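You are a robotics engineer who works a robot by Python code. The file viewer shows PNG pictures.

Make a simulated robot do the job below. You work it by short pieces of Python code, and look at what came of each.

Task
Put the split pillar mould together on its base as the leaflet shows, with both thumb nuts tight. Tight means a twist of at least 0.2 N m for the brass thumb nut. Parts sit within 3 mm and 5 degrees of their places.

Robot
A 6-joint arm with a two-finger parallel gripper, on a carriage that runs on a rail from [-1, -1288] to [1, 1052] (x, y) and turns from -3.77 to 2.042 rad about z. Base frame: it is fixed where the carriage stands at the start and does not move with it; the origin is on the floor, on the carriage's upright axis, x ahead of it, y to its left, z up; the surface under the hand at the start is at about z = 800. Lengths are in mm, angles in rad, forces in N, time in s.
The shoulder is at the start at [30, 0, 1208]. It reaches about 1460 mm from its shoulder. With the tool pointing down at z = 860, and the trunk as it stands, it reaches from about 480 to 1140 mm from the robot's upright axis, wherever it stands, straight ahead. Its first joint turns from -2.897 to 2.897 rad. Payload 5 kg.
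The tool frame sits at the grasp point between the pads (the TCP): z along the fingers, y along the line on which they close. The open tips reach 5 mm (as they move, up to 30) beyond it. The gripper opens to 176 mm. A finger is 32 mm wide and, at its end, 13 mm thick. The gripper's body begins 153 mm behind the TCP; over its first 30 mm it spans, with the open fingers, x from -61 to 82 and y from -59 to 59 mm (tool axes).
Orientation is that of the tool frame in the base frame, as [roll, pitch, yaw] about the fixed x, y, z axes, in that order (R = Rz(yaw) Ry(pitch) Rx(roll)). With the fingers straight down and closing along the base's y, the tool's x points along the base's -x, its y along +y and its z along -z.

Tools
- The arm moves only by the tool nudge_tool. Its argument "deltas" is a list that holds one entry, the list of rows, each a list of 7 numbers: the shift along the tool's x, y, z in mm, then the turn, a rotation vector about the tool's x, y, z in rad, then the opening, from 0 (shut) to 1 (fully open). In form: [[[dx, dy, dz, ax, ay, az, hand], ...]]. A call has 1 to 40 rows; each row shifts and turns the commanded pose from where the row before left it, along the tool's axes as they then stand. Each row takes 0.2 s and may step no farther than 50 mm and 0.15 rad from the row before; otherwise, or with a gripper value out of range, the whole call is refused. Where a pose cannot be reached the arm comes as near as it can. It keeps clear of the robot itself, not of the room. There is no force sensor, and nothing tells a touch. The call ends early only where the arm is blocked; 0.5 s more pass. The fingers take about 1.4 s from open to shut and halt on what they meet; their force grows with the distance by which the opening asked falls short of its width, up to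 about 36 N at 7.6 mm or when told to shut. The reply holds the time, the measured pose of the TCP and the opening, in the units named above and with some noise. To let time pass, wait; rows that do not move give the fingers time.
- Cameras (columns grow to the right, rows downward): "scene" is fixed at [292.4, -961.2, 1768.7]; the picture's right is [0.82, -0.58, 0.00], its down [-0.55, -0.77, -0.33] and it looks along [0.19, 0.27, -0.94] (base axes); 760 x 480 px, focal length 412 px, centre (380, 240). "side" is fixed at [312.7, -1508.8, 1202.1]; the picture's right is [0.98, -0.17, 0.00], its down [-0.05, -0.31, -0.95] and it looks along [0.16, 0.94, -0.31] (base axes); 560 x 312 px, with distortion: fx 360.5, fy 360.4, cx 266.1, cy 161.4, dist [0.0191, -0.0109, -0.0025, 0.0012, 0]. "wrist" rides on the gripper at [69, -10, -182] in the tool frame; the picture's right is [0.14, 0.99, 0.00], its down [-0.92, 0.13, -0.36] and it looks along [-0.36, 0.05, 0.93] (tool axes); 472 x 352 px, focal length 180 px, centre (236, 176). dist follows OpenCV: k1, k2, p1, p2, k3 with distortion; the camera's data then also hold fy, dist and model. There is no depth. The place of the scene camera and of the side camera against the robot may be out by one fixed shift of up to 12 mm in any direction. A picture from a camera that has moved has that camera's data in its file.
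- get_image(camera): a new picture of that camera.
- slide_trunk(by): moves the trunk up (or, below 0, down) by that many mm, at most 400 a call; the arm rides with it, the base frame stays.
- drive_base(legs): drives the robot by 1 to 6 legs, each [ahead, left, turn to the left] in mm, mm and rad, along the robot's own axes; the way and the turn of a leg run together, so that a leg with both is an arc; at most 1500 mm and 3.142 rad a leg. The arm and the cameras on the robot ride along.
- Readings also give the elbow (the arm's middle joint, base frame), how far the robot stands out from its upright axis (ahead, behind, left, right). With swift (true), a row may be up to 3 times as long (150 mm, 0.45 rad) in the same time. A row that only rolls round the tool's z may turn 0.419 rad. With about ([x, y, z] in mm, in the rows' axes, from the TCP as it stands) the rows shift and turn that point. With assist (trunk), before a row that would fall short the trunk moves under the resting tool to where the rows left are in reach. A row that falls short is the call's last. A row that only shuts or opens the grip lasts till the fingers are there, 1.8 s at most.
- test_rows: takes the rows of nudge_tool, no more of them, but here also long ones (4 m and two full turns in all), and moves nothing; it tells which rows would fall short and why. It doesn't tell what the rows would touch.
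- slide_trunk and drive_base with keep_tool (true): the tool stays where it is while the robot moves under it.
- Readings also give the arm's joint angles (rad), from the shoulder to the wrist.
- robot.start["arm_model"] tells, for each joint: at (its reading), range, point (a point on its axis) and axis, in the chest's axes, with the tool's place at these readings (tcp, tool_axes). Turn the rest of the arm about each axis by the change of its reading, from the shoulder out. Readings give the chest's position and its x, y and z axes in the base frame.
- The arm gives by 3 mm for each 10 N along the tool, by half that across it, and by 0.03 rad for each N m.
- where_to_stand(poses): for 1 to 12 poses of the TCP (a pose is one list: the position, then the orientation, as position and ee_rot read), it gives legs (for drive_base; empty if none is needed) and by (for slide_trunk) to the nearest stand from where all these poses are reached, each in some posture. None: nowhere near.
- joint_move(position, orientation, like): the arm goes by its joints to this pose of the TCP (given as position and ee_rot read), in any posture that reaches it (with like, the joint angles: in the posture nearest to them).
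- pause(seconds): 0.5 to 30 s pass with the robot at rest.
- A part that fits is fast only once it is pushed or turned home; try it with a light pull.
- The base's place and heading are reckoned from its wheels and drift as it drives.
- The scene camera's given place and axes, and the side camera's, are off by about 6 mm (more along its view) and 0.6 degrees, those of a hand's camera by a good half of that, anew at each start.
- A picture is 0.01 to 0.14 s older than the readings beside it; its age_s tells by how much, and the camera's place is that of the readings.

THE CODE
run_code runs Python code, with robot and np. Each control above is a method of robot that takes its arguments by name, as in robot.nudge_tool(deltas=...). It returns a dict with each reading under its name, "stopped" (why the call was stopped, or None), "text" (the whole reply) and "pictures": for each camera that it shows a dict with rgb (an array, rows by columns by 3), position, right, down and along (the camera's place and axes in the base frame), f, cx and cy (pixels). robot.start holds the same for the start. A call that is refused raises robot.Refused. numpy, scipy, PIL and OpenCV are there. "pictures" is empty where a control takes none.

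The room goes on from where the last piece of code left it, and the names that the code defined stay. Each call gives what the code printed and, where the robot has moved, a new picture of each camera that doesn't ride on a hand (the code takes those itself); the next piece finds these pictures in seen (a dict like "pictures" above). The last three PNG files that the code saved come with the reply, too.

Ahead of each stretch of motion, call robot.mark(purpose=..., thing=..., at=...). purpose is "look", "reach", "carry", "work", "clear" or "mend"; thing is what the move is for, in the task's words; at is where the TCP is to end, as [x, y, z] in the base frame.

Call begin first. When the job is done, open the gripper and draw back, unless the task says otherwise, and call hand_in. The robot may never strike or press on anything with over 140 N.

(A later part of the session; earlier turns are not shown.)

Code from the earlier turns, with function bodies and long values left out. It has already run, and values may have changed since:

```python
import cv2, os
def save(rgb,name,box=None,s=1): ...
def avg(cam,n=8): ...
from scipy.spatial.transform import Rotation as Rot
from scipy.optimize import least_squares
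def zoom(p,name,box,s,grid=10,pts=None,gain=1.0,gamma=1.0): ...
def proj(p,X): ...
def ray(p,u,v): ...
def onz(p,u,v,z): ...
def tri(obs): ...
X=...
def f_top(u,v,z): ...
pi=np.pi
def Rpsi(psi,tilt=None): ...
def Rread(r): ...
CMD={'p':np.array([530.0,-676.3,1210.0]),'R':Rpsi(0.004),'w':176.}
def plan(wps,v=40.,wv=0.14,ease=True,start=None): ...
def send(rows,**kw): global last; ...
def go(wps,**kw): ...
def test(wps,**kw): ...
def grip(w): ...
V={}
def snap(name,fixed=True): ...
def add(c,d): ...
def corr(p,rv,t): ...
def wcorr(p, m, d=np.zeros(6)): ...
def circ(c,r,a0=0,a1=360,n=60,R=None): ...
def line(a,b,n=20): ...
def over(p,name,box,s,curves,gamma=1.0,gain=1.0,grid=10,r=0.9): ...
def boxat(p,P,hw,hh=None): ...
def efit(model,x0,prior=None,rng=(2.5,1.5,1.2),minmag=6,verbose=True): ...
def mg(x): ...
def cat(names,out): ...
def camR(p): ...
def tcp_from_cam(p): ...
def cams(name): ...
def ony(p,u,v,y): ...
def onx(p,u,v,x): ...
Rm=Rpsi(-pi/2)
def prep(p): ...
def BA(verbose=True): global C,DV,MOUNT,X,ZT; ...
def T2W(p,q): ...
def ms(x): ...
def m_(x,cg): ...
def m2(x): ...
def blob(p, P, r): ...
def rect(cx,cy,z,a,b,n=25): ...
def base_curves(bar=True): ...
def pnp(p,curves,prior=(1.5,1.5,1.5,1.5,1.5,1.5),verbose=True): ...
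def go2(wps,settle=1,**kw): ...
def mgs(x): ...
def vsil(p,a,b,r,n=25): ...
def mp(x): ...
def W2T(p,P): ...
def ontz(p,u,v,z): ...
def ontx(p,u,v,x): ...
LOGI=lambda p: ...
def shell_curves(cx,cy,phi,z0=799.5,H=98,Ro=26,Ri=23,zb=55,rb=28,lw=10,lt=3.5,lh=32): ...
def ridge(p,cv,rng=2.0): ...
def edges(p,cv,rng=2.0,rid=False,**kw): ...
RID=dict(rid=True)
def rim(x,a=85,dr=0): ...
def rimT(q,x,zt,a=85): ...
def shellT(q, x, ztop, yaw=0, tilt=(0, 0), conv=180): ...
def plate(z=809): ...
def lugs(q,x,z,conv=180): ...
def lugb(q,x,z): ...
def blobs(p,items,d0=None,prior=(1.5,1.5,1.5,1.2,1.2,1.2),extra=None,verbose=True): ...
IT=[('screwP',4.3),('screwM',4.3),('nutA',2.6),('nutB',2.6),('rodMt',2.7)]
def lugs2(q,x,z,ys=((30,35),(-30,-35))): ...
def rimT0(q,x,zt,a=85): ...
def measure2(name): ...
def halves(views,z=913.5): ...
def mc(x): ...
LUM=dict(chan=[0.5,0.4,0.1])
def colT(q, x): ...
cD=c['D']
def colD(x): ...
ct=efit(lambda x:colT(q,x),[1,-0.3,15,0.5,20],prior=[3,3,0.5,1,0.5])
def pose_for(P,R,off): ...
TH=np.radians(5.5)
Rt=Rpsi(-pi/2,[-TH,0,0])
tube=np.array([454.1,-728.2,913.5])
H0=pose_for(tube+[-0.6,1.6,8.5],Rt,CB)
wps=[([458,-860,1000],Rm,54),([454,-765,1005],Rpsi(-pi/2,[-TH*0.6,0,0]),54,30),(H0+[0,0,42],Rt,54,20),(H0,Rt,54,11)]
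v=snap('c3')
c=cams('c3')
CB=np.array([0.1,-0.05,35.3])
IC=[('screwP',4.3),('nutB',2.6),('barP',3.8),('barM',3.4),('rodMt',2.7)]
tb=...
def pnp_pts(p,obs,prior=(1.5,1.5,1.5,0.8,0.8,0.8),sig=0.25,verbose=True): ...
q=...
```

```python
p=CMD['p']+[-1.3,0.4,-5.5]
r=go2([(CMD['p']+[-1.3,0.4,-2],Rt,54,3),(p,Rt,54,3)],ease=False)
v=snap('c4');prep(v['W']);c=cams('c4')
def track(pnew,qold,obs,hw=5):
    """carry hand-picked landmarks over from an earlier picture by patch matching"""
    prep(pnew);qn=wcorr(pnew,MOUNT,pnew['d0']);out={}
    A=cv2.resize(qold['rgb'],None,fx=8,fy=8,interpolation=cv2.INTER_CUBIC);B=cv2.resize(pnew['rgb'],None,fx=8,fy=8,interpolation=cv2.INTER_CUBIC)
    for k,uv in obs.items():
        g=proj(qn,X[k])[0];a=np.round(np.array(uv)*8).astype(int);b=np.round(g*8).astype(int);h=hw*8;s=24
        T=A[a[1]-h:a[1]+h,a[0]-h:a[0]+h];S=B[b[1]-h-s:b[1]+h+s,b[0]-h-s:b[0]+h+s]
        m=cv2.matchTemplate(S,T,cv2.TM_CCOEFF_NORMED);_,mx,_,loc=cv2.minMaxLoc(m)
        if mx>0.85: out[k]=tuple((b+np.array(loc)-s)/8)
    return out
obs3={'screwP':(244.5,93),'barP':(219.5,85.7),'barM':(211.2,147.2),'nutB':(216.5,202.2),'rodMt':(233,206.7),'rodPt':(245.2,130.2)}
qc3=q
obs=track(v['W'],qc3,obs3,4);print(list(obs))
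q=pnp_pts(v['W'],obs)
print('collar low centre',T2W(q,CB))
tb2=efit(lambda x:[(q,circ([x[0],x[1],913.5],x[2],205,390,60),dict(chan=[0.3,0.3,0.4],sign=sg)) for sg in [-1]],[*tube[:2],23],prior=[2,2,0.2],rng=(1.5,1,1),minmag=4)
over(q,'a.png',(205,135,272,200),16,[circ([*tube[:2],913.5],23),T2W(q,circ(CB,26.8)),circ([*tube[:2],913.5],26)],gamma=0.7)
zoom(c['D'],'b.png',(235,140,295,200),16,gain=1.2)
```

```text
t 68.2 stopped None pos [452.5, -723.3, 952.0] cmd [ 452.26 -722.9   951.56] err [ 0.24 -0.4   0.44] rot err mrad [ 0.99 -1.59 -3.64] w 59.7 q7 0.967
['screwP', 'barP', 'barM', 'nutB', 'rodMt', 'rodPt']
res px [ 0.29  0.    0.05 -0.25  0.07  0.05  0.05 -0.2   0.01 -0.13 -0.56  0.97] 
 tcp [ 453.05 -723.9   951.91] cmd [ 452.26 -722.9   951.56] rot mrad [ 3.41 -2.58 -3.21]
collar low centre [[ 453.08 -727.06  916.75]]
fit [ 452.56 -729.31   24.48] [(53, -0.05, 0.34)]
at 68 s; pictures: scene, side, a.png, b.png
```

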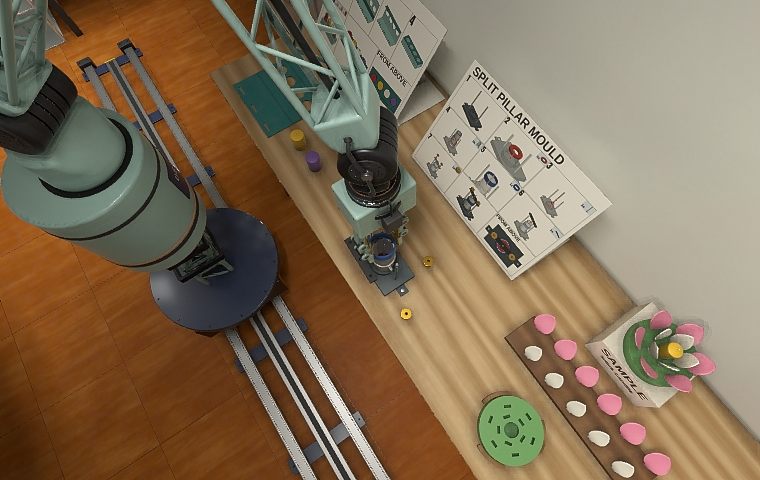

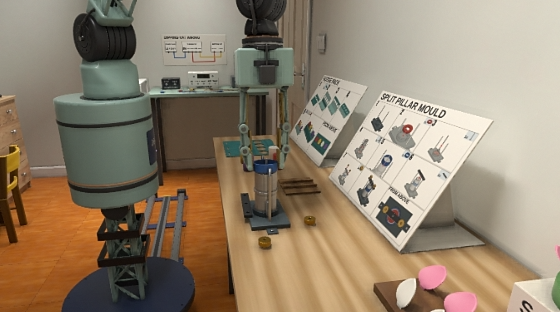

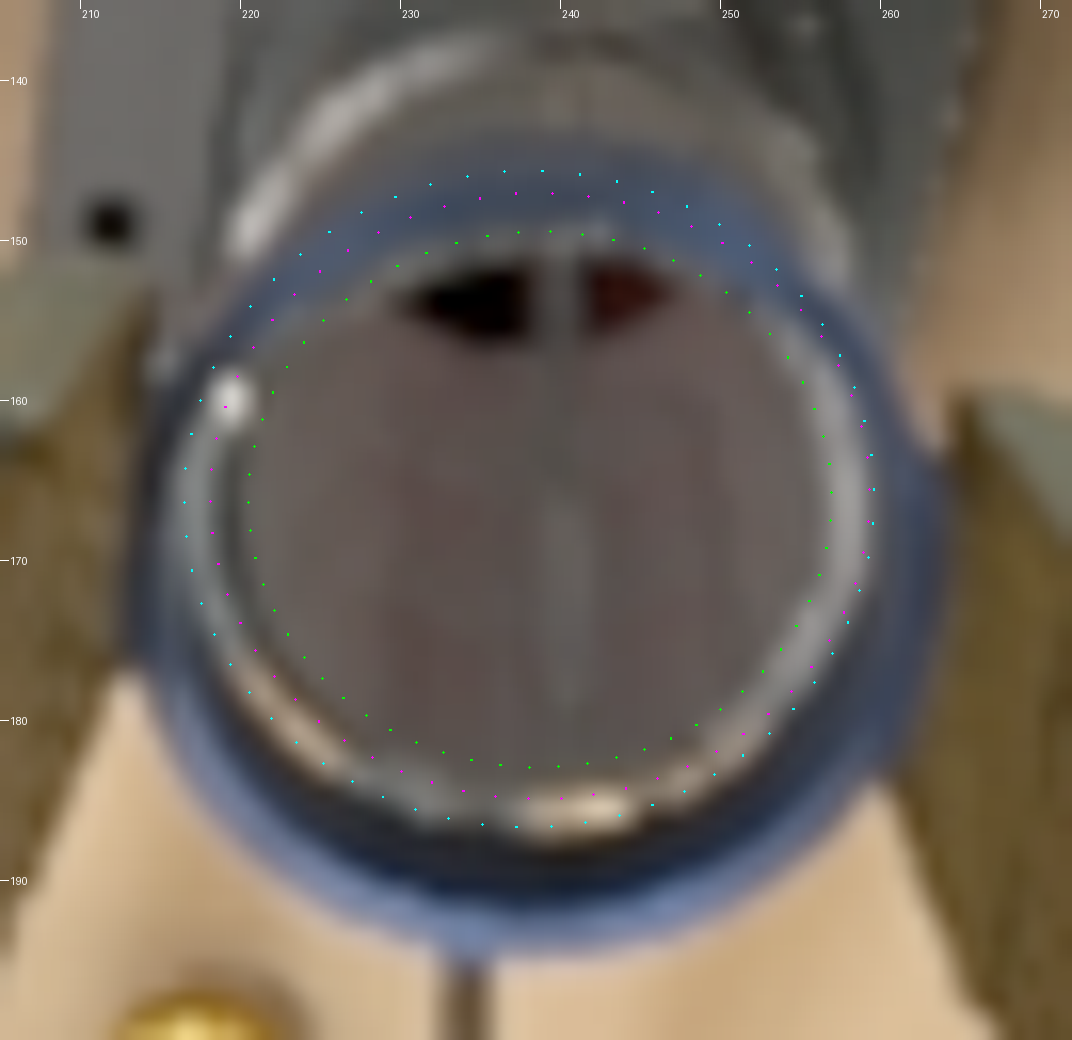

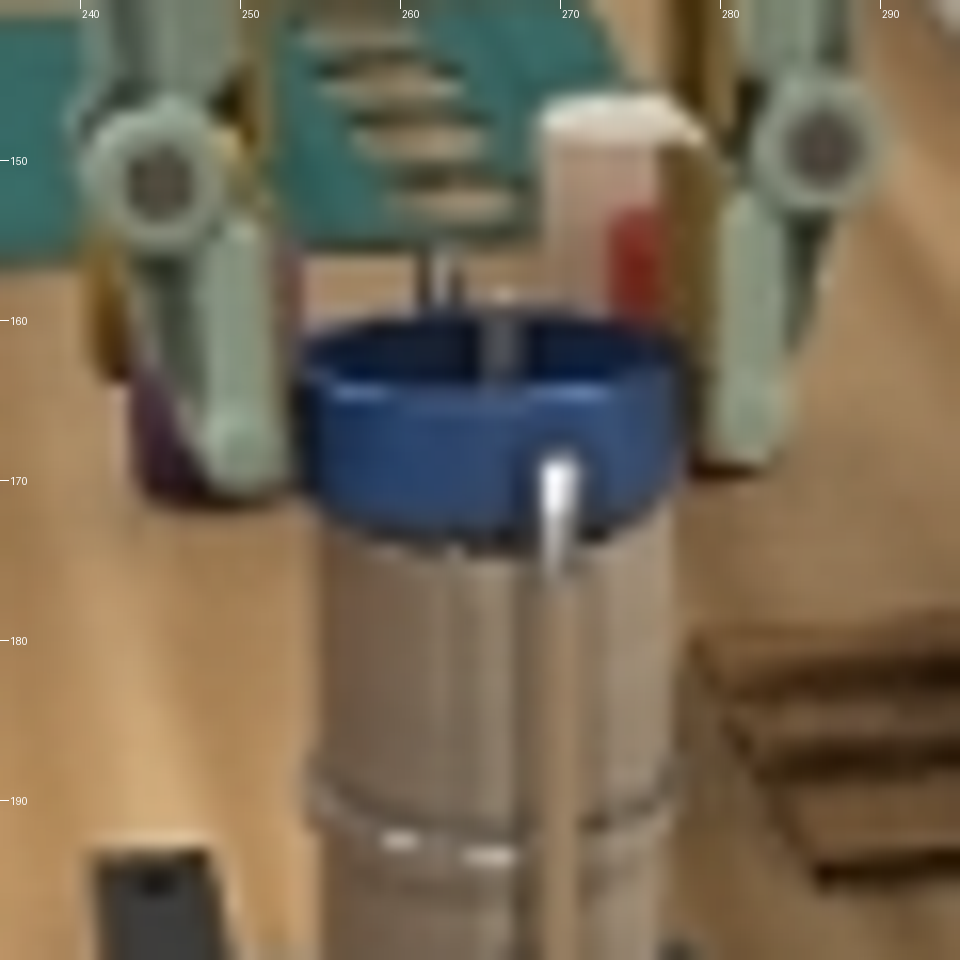

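```python
P0=CMD['p']+Rt@CB
def cp(d,th): 
    R=Rpsi(-pi/2,[-np.radians(th),0,0]); return (pose_for(P0+d,R,CB),R,54)
wps=[cp([0.6,0,-2.8],5.5),cp([0.6,-1.7,-3.3],5.5),cp([0.6,-1.7,-5.0],3.5),cp([0.6,-1.5,-7.0],1.5),cp([0.7,-1.2,-10],0),cp([0.7,-1.2,-16],0)]
robot.mark(purpose='carry',thing='blue collar',at=list(wps[-1][0]))
r=go2(wps,v=2.5,wv=0.025,ease=False)
v=snap('c5');prep(v['W']);c=cams('c5')
q=wcorr(v['W'],MOUNT,v['W']['d0'])
over(q,'a.png',(205,135,272,200),16,[T2W(q,circ(CB,26.8))],gamma=0.7)
zoom(c['D'],'b.png',(235,150,295,220),14,gain=1.2)
```

```text
t 70.3 stopped None pos [453.9, -729.5, 936.9] cmd [ 452.96 -727.48  935.71] err [ 0.94 -2.02  1.19] rot err mrad [-1.   -1.59 -1.8 ] w 59.7 q7 0.71
at 70 s; pictures: scene, side, a.png, b.png
```

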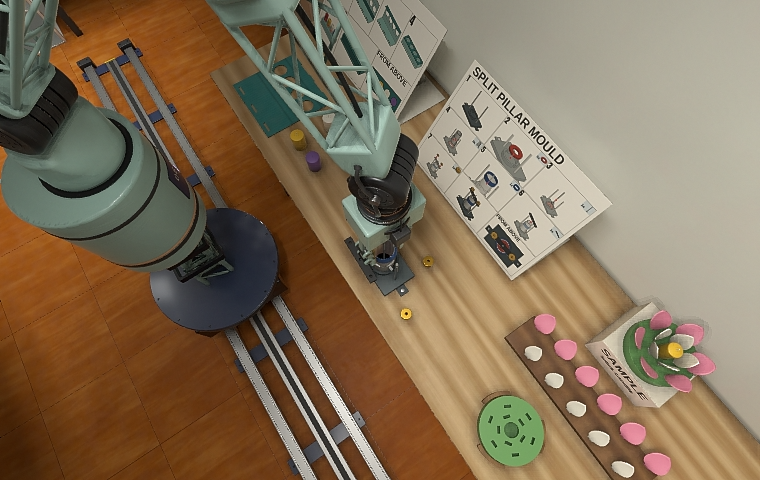

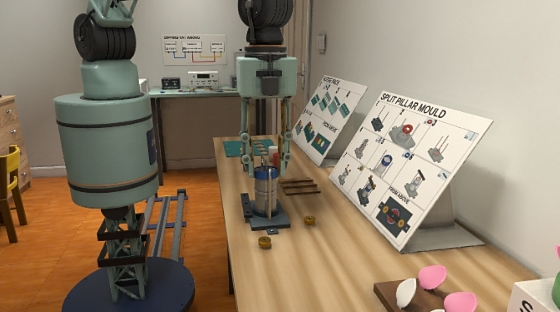

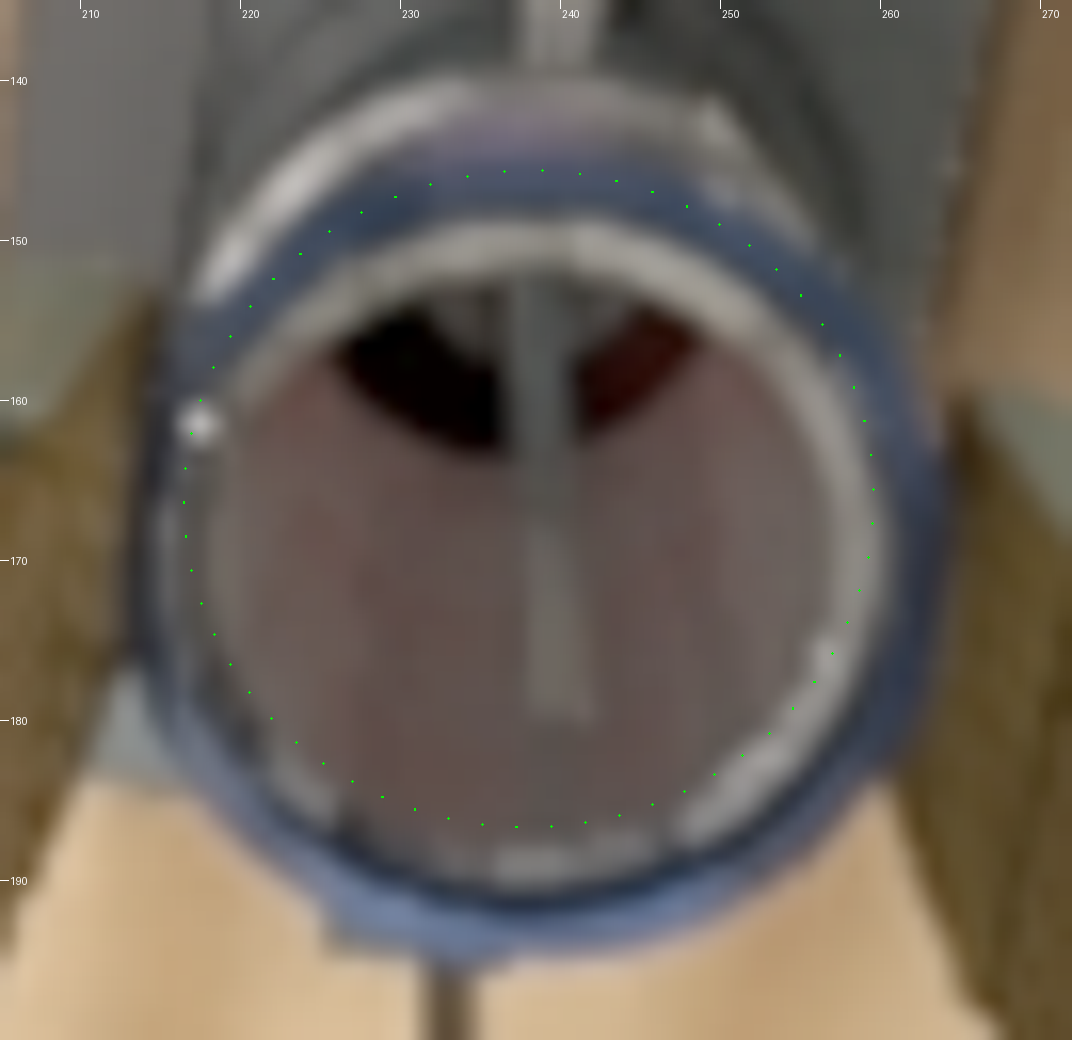

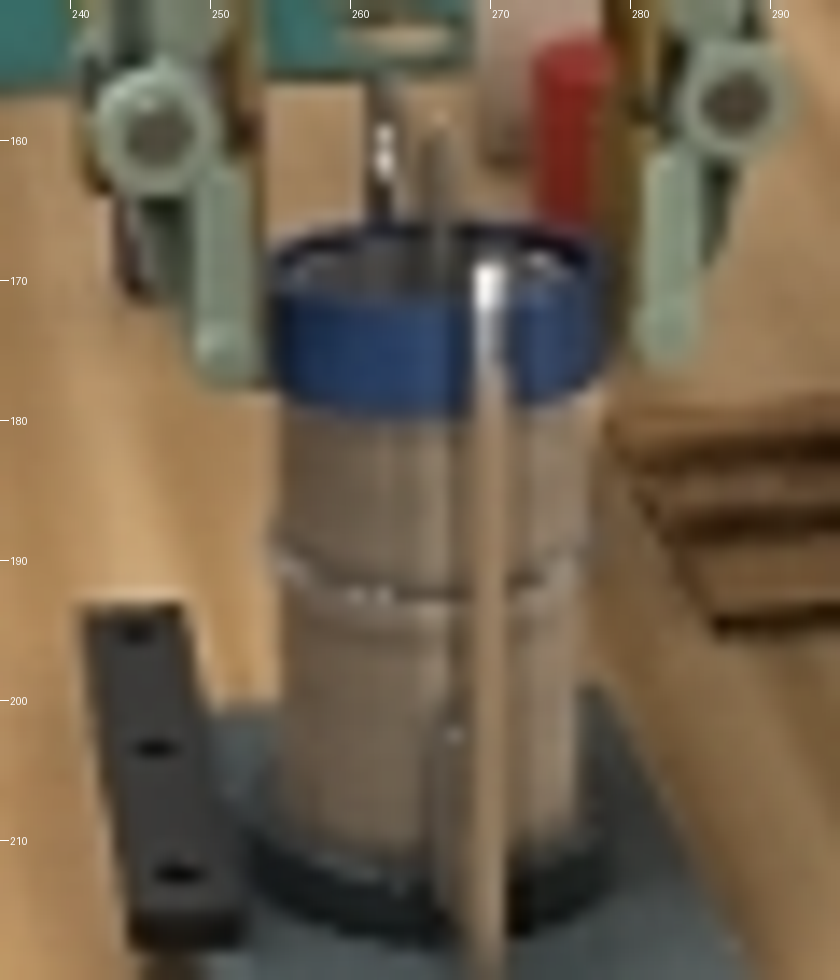

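```python
p=CMD['p']+[0.7,0.6,0]
robot.mark(purpose='carry',thing='blue collar',at=[p[0],p[1],903])
r=go2([([p[0],p[1],912],Rm,54,8),([p[0],p[1],902],Rm,54,3.5)],ease=False)
v=snap('c6');prep(v['W']);c=cams('c6')
q=wcorr(v['W'],MOUNT,v['W']['d0']);print(q['tcp'])
over(q,'a.png',(195,110,282,215),10,[T2W(q,circ(CB,26.8))],gamma=0.7)
over(c['D'],'b.png',(235,150,295,220),14,[circ([454.5,-728.4,z],29.8,180,360) for z in (869,887)],gain=1.2)
```

```text
t 71.8 stopped None pos [455.3, -728.0, 905.4] cmd [ 453.66 -726.88  902.  ] err [ 1.64 -1.12  3.4 ] rot err mrad [-3.01 -4.58 -5.79] w 59.7 q7 0.71
[ 454.75 -727.91  905.32]
at 72 s; pictures: scene, side, a.png, b.png
```

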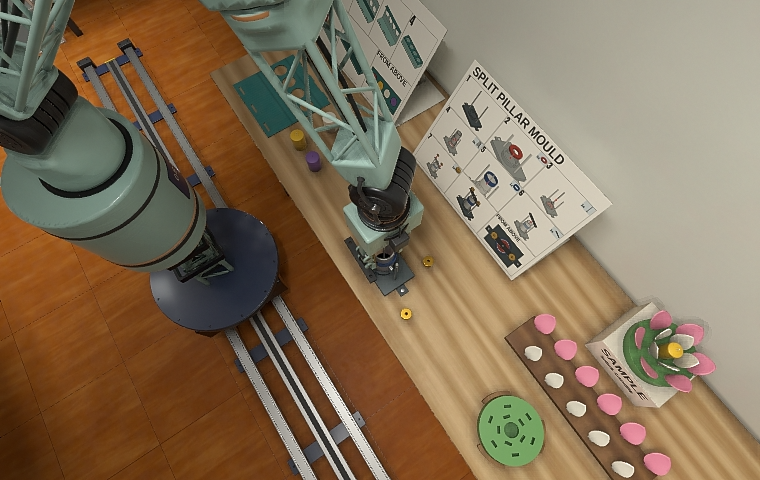

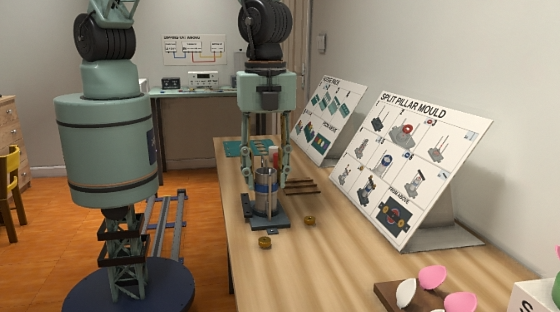

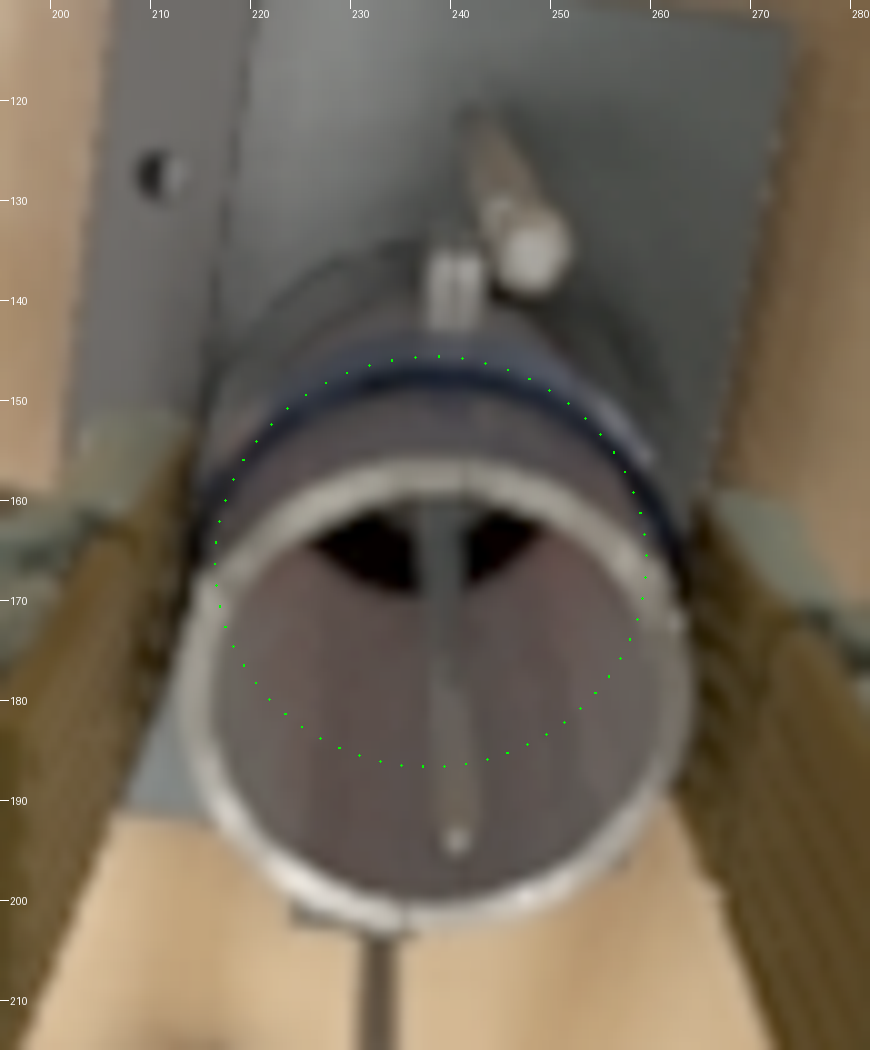

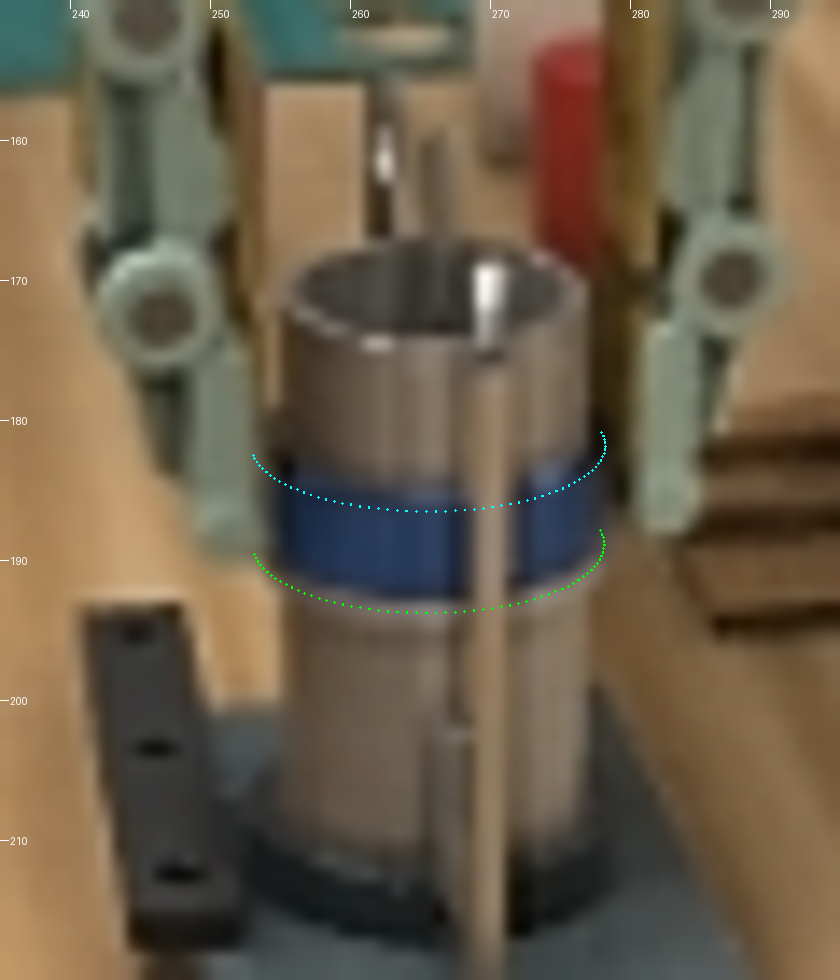

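```python
robot.mark(purpose='clear',thing='blue collar',at=[455,-728,985])
p=CMD['p']+[0.3,0,2.8]
go([(p,Rm,54)])
grip(70)
go([(p+[0,0,30],Rm,70,22),(p+[0,2,82],Rm,70,30)])
bd=X['barP']-X['barM'];bd[2]=0;bd/=np.linalg.norm(bd);yawb=np.arctan2(-bd[0],bd[1]);print(np.degrees(yawb))
Rb=Rpsi(-pi/2+yawb)
Gb=(X['barP']+X['barM'])/2+bd*42;Gb[2]=841.5;Gb+=[-0.6,0.8,0]
wps=[([430,-665,990],Rpsi(-pi/2+yawb/2),45),(Gb+[0,3,110],Rb,33,30),(Gb+[0,0,25],Rb,31,28),(Gb,Rb,31,12)]
test(wps)
robot.mark(purpose='reach',thing='black bridge',at=list(Gb))
r=go2(wps,v=36)
v=snap('b1');prep(v['W']);c=cams('b1')
q=wcorr(v['W'],MOUNT,v['W']['d0'])
save(q['rgb'],'a.png',None,3)
over(q,'b.png',(190,125,290,250),9,[circ(X[k],3.8,n=16) for k in ['barP','barC','barM','screwP']],gamma=0.7)
zoom(c['D'],'c.png',(220,140,300,235),12,gain=1.2)
```

```text
t 72.5 stopped None pos [455.5, -727.6, 905.4] cmd [ 453.96 -726.88  904.8 ] err [ 1.54 -0.72  0.6 ] rot err mrad [-3.01 -3.58 -5.79] w 59.7 q7 0.714
t 73.0 stopped None pos [455.0, -726.5, 904.8] cmd [ 453.96 -726.88  904.8 ] err [1.04 0.38 0.  ] rot err mrad [-3.01 -3.58 -5.79] w 69.6 q7 0.717
t 74.4 stopped None pos [454.6, -723.9, 987.3] cmd [ 453.96 -724.88  986.8 ] err [0.64 0.98 0.5 ] rot err mrad [-5.01 -4.58 -5.78] w 69.6 q7 0.721
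-2.8545892878760477
every row is in reach
t 76.8 stopped None pos [412.7, -650.5, 840.9] cmd [ 413.14 -648.91  841.5 ] err [-0.44 -1.59 -0.6 ] rot err mrad [4.12 2.39 1.03] w 31.4 q7 0.78
at 77 s; pictures: scene, side, a.png, b.png, c.png
```

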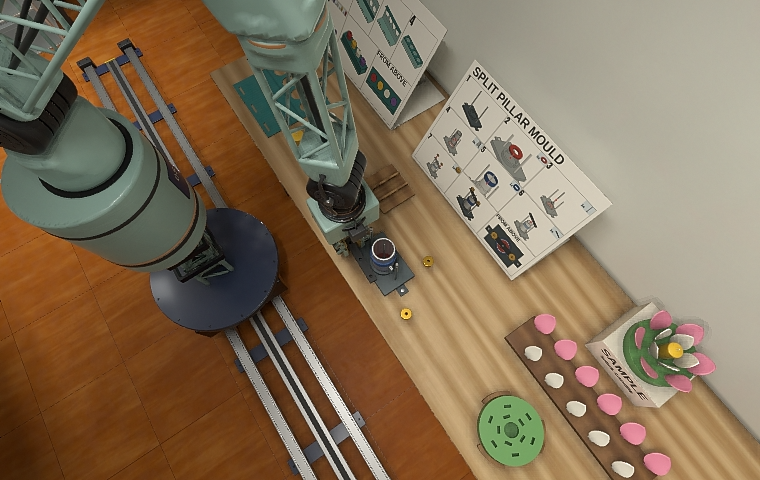

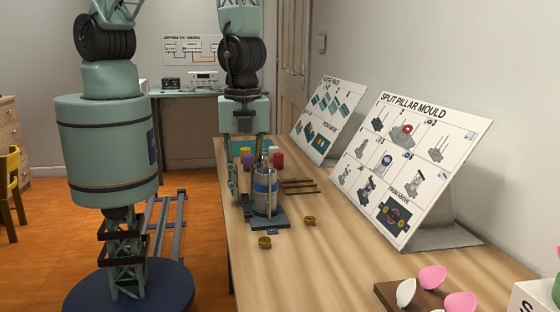

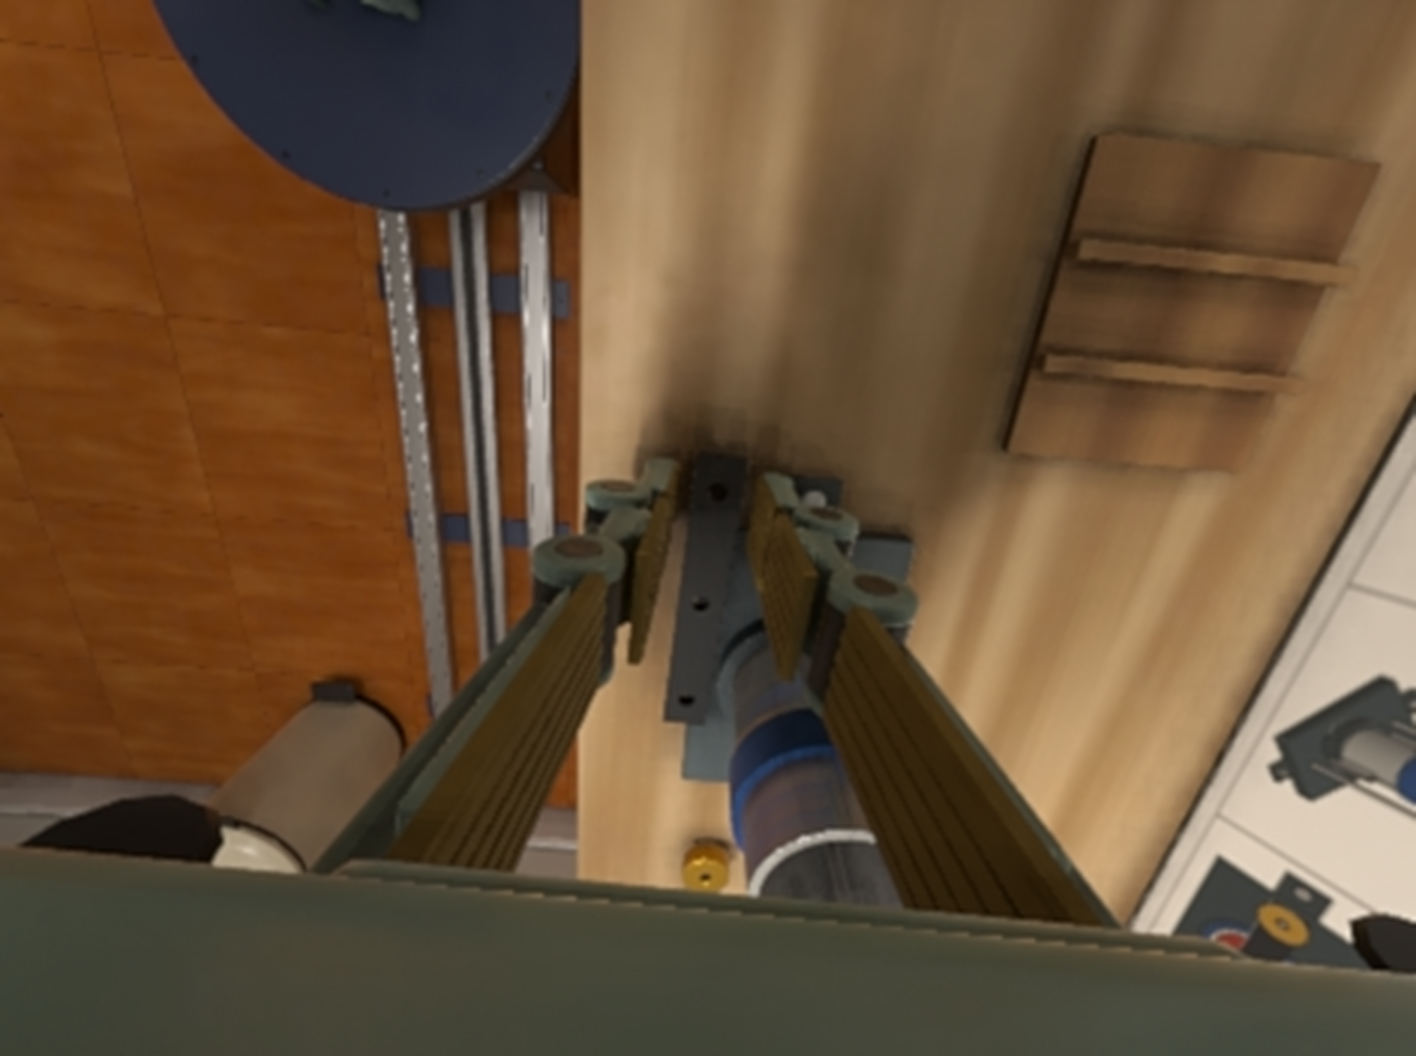

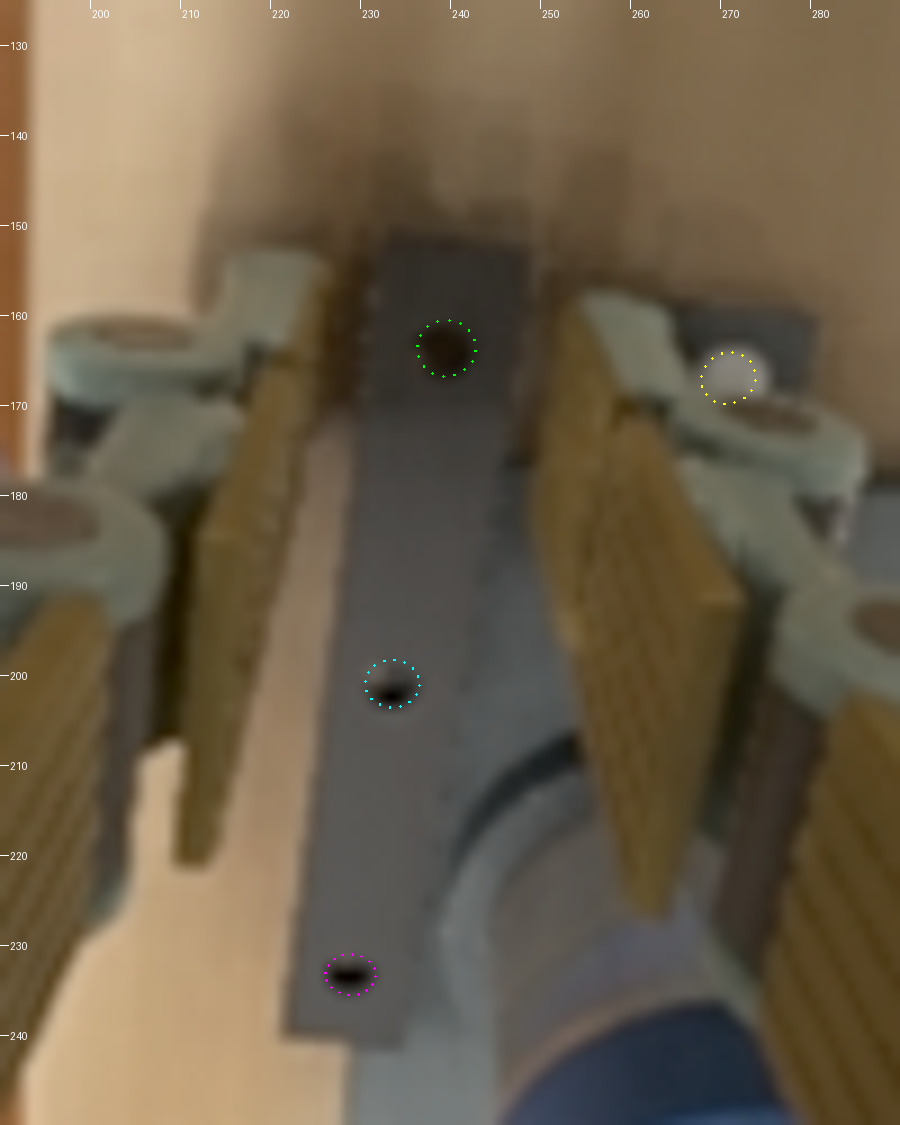

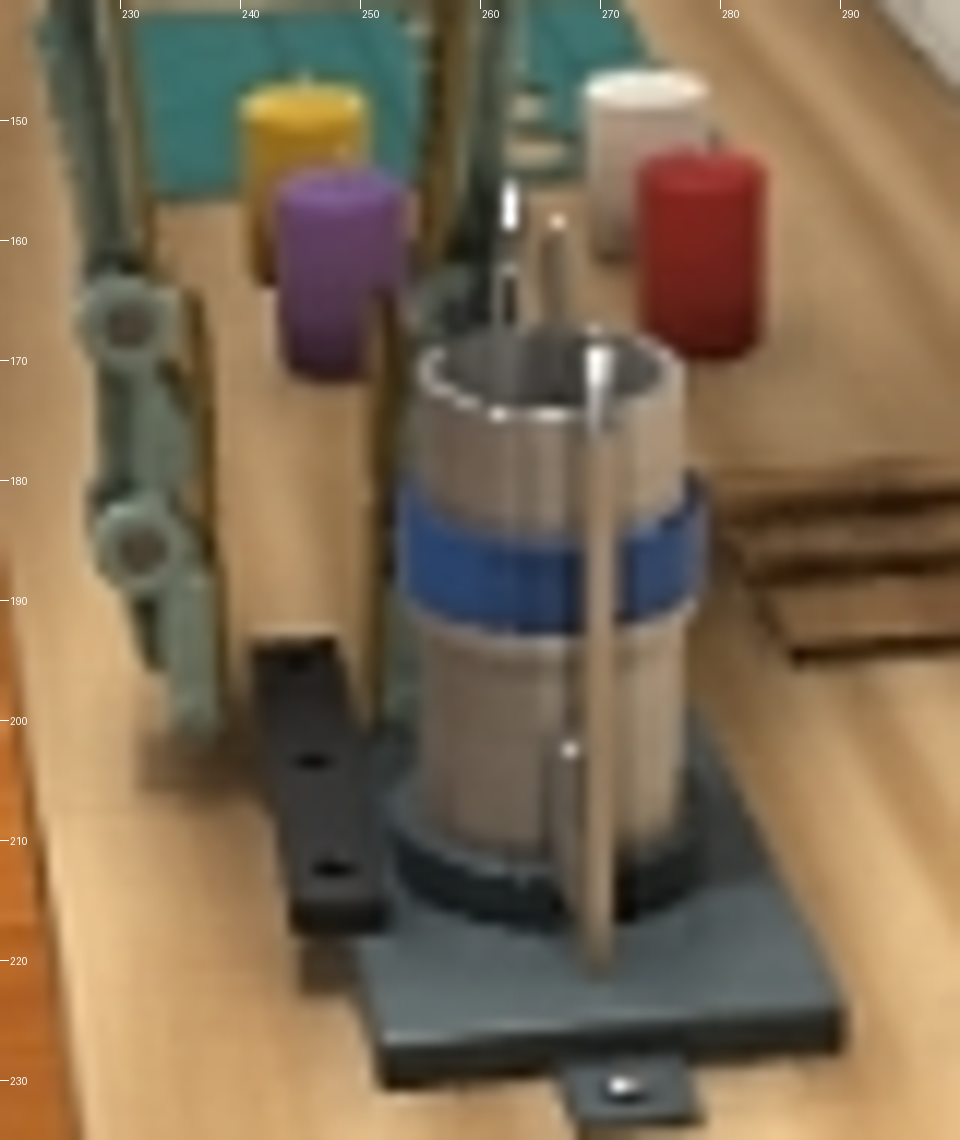

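```python
print([W2T(q,X[k])[0] for k in ['barP','barC','barM']])
off=W2T(q,X['barP'])[0][1]+0.1
p=CMD['p']+CMD['R']@[0,off,0.5]
go([(p,Rb,24)])
grip(10)
robot.mark(purpose='carry',thing='black bridge',at=[405,-655,990])
r=go2([(p+[-3,0,12],Rb,10,10),(p+[-10,0,40],Rb,10,22),([403,-655,975],Rb,10,34)])
v=snap('b2');prep(v['W']);c=cams('b2')
q=wcorr(v['W'],MOUNT,v['W']['d0'])
zoom(q,'b.png',(190,125,290,250),9,gamma=0.7)
zoom(c['D'],'c.png',(215,110,300,200),12,gain=1.2)
```

```text
[array([ 8.02,  0.49, 24.29]), array([-42.09,   0.08,  24.53]), array([-92.31,   0.4 ,  23.9 ])]
t 77.6 stopped None pos [413.1, -650.9, 840.4] cmd [ 413.73 -648.93  841.  ] err [-0.63 -1.97 -0.6 ] rot err mrad [4.12 2.39 1.03] w 23.8 q7 0.78
t 78.4 stopped None pos [413.2, -648.4, 841.8] cmd [ 413.73 -648.93  841.  ] err [-0.53  0.53  0.8 ] rot err mrad [4.12 2.39 1.03] w 20.1 q7 0.78
t 80.3 stopped None pos [403.6, -655.8, 974.4] cmd [ 403. -655.  975.] err [ 0.6 -0.8 -0.6] rot err mrad [4.12 2.39 1.03] w 20.1 q7 0.773
at 80 s; pictures: scene, side, b.png, c.png
```

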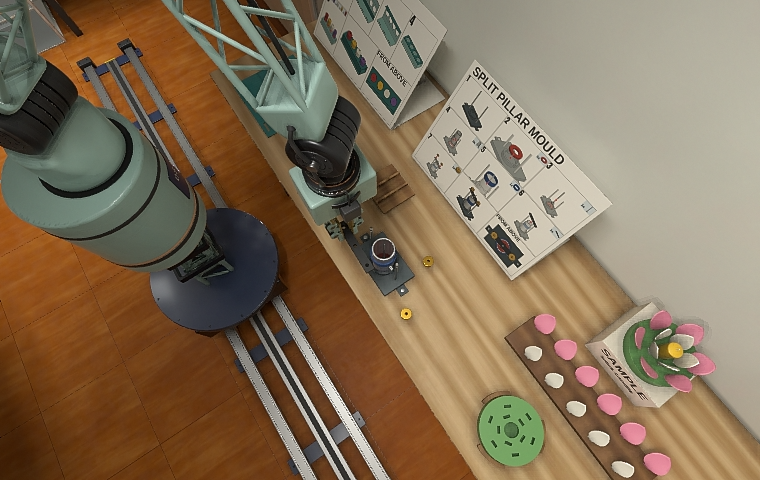

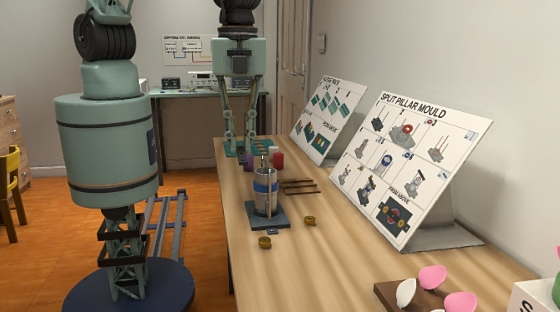

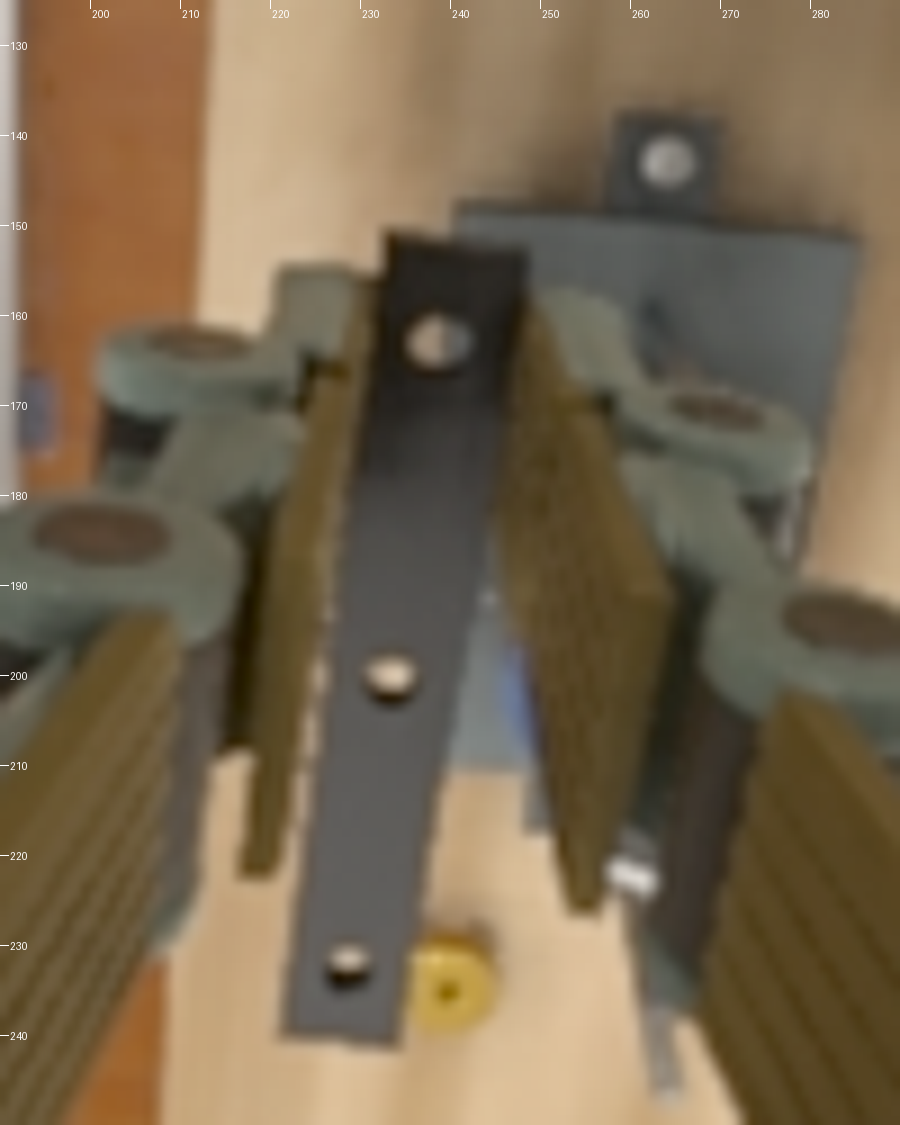

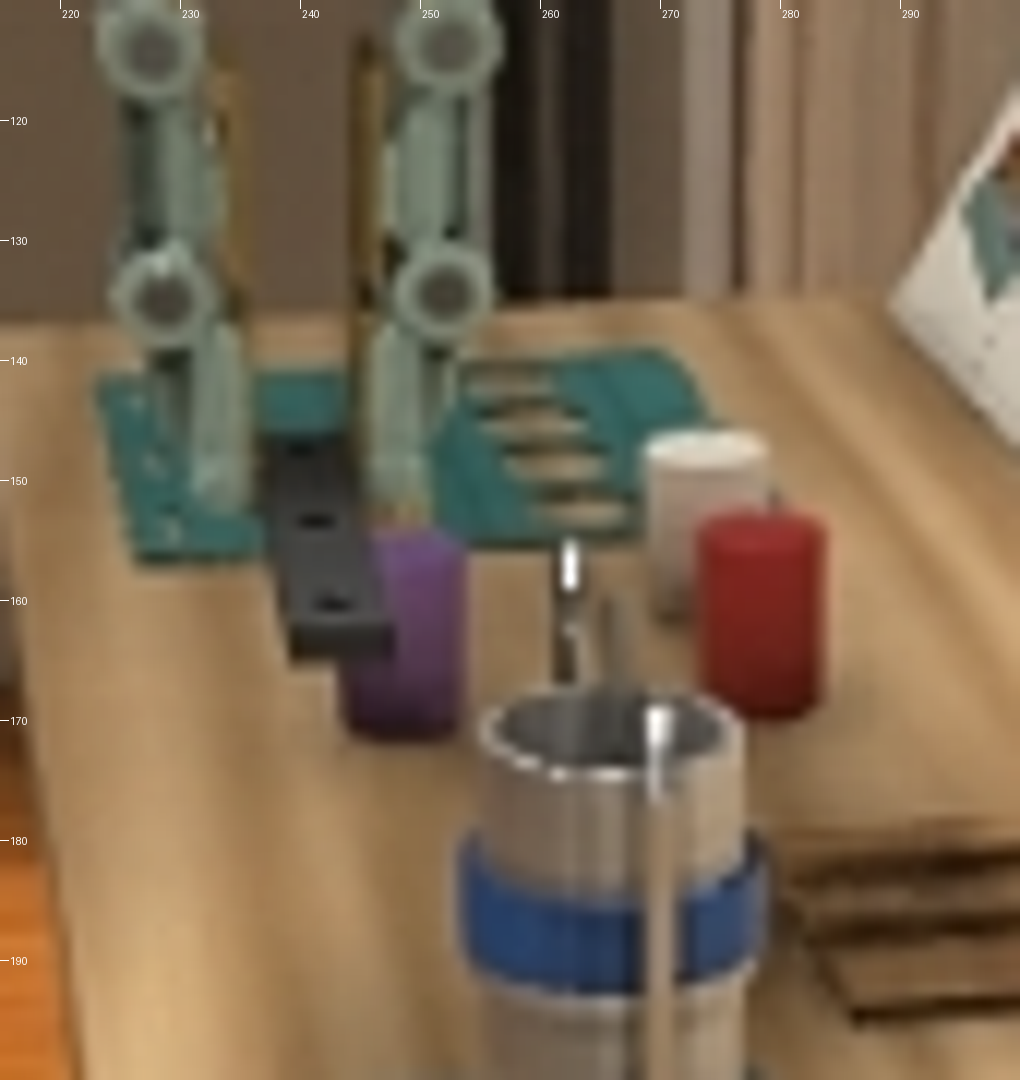

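```python
qb=q
def barT(x):
    # x: hole P x,y, yaw, top z, pitch
    R=Rot.from_euler('z',x[2]/1000).as_matrix()@Rot.from_euler('y',x[4]/1000).as_matrix();o=np.array([x[0],x[1],x[3]])
    return lambda P:o+np.atleast_2d(P)@R.T
def mb(x,q):
    f=barT(x);W=lambda P:T2W(q,f(P))
    return [(q,W(circ([0,0,0],x[5],n=30))),(q,W(line([-62,-10+x[6],0],[-112,-10+x[6],0],25))),(q,W(line([-78,10-x[6],0],[-95,10-x[6],0],12))),(q,W(line([-114+x[6],-7,0],[-114+x[6],7,0],10))),
            (q,W(circ([-50,0,0],x[7],-80,80,15))),(q,W(circ([-100,0,0],x[5],-80,80,15)))]
xb=efit(lambda x:mb(x,qb),[8.3,0,0,24,0,3.8,0.2,3.3],prior=[2,1,20,0.5,10,0.3,0.3,0.3])
f=barT(xb)
over(qb,'t1.png',(220,145,256,245),12,[m[1] for m in mb(xb,qb)]+[T2W(qb,f(circ([-100,0,8],4)))],gamma=0.7)
over(c['D'],'t2.png',(230,140,255,170),36,[T2W(qb,f(l)) for l in rect(-50,0,0,64,10)]+[T2W(qb,f(line([-114,-10,8],[-114,10,8])))],gain=1.4)
cat(['t1.png','t2.png'],'a.png')
C['k4']=blobs(V['k4']['W'],IT[:4],verbose=False);C['k3']=blobs(V['k3']['W'],IT[:4],verbose=False)
print('pin tip',*tri([(C['k4'],(235.4,191.4)),(qc3,(238.8,175.5)),(C['D'],(266.4,158.4)),(C['h4'],(239.9,159.5)),(C['k1'],(17.3,219.3))]))
print(X['rodPt'],X['rodMt'])
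zoom(C['k1'],'t1.png',(0,195,90,255),10,gamma=0.7);zoom(V['h1']['W'],'t2.png',(180,260,270,305),8,gamma=0.7);cat(['t1.png','t2.png'],'b.png')
```

```text
fit [  8.81  -0.61  -6.65  23.94 -10.59   3.36   0.32   3.03] [(30, -0.03, 0.29), (18, -0.01, 0.14), (12, 0.01, 0.15), (10, 0.0, 0.13), (15, 0.03, 0.16), (2, -0.23, 0.25)]
pin tip [ 456.34 -728.69  943.96] [array([0.91, 0.57]), array([ 0.3 , -0.28]), array([0.  , 0.35]), array([ 0.25, -0.06]), array([-1.92, -0.42])]
[ 455.52 -678.71  937.76] [ 455.32 -778.22  937.64]
at 80 s; pictures: a.png, b.png
```

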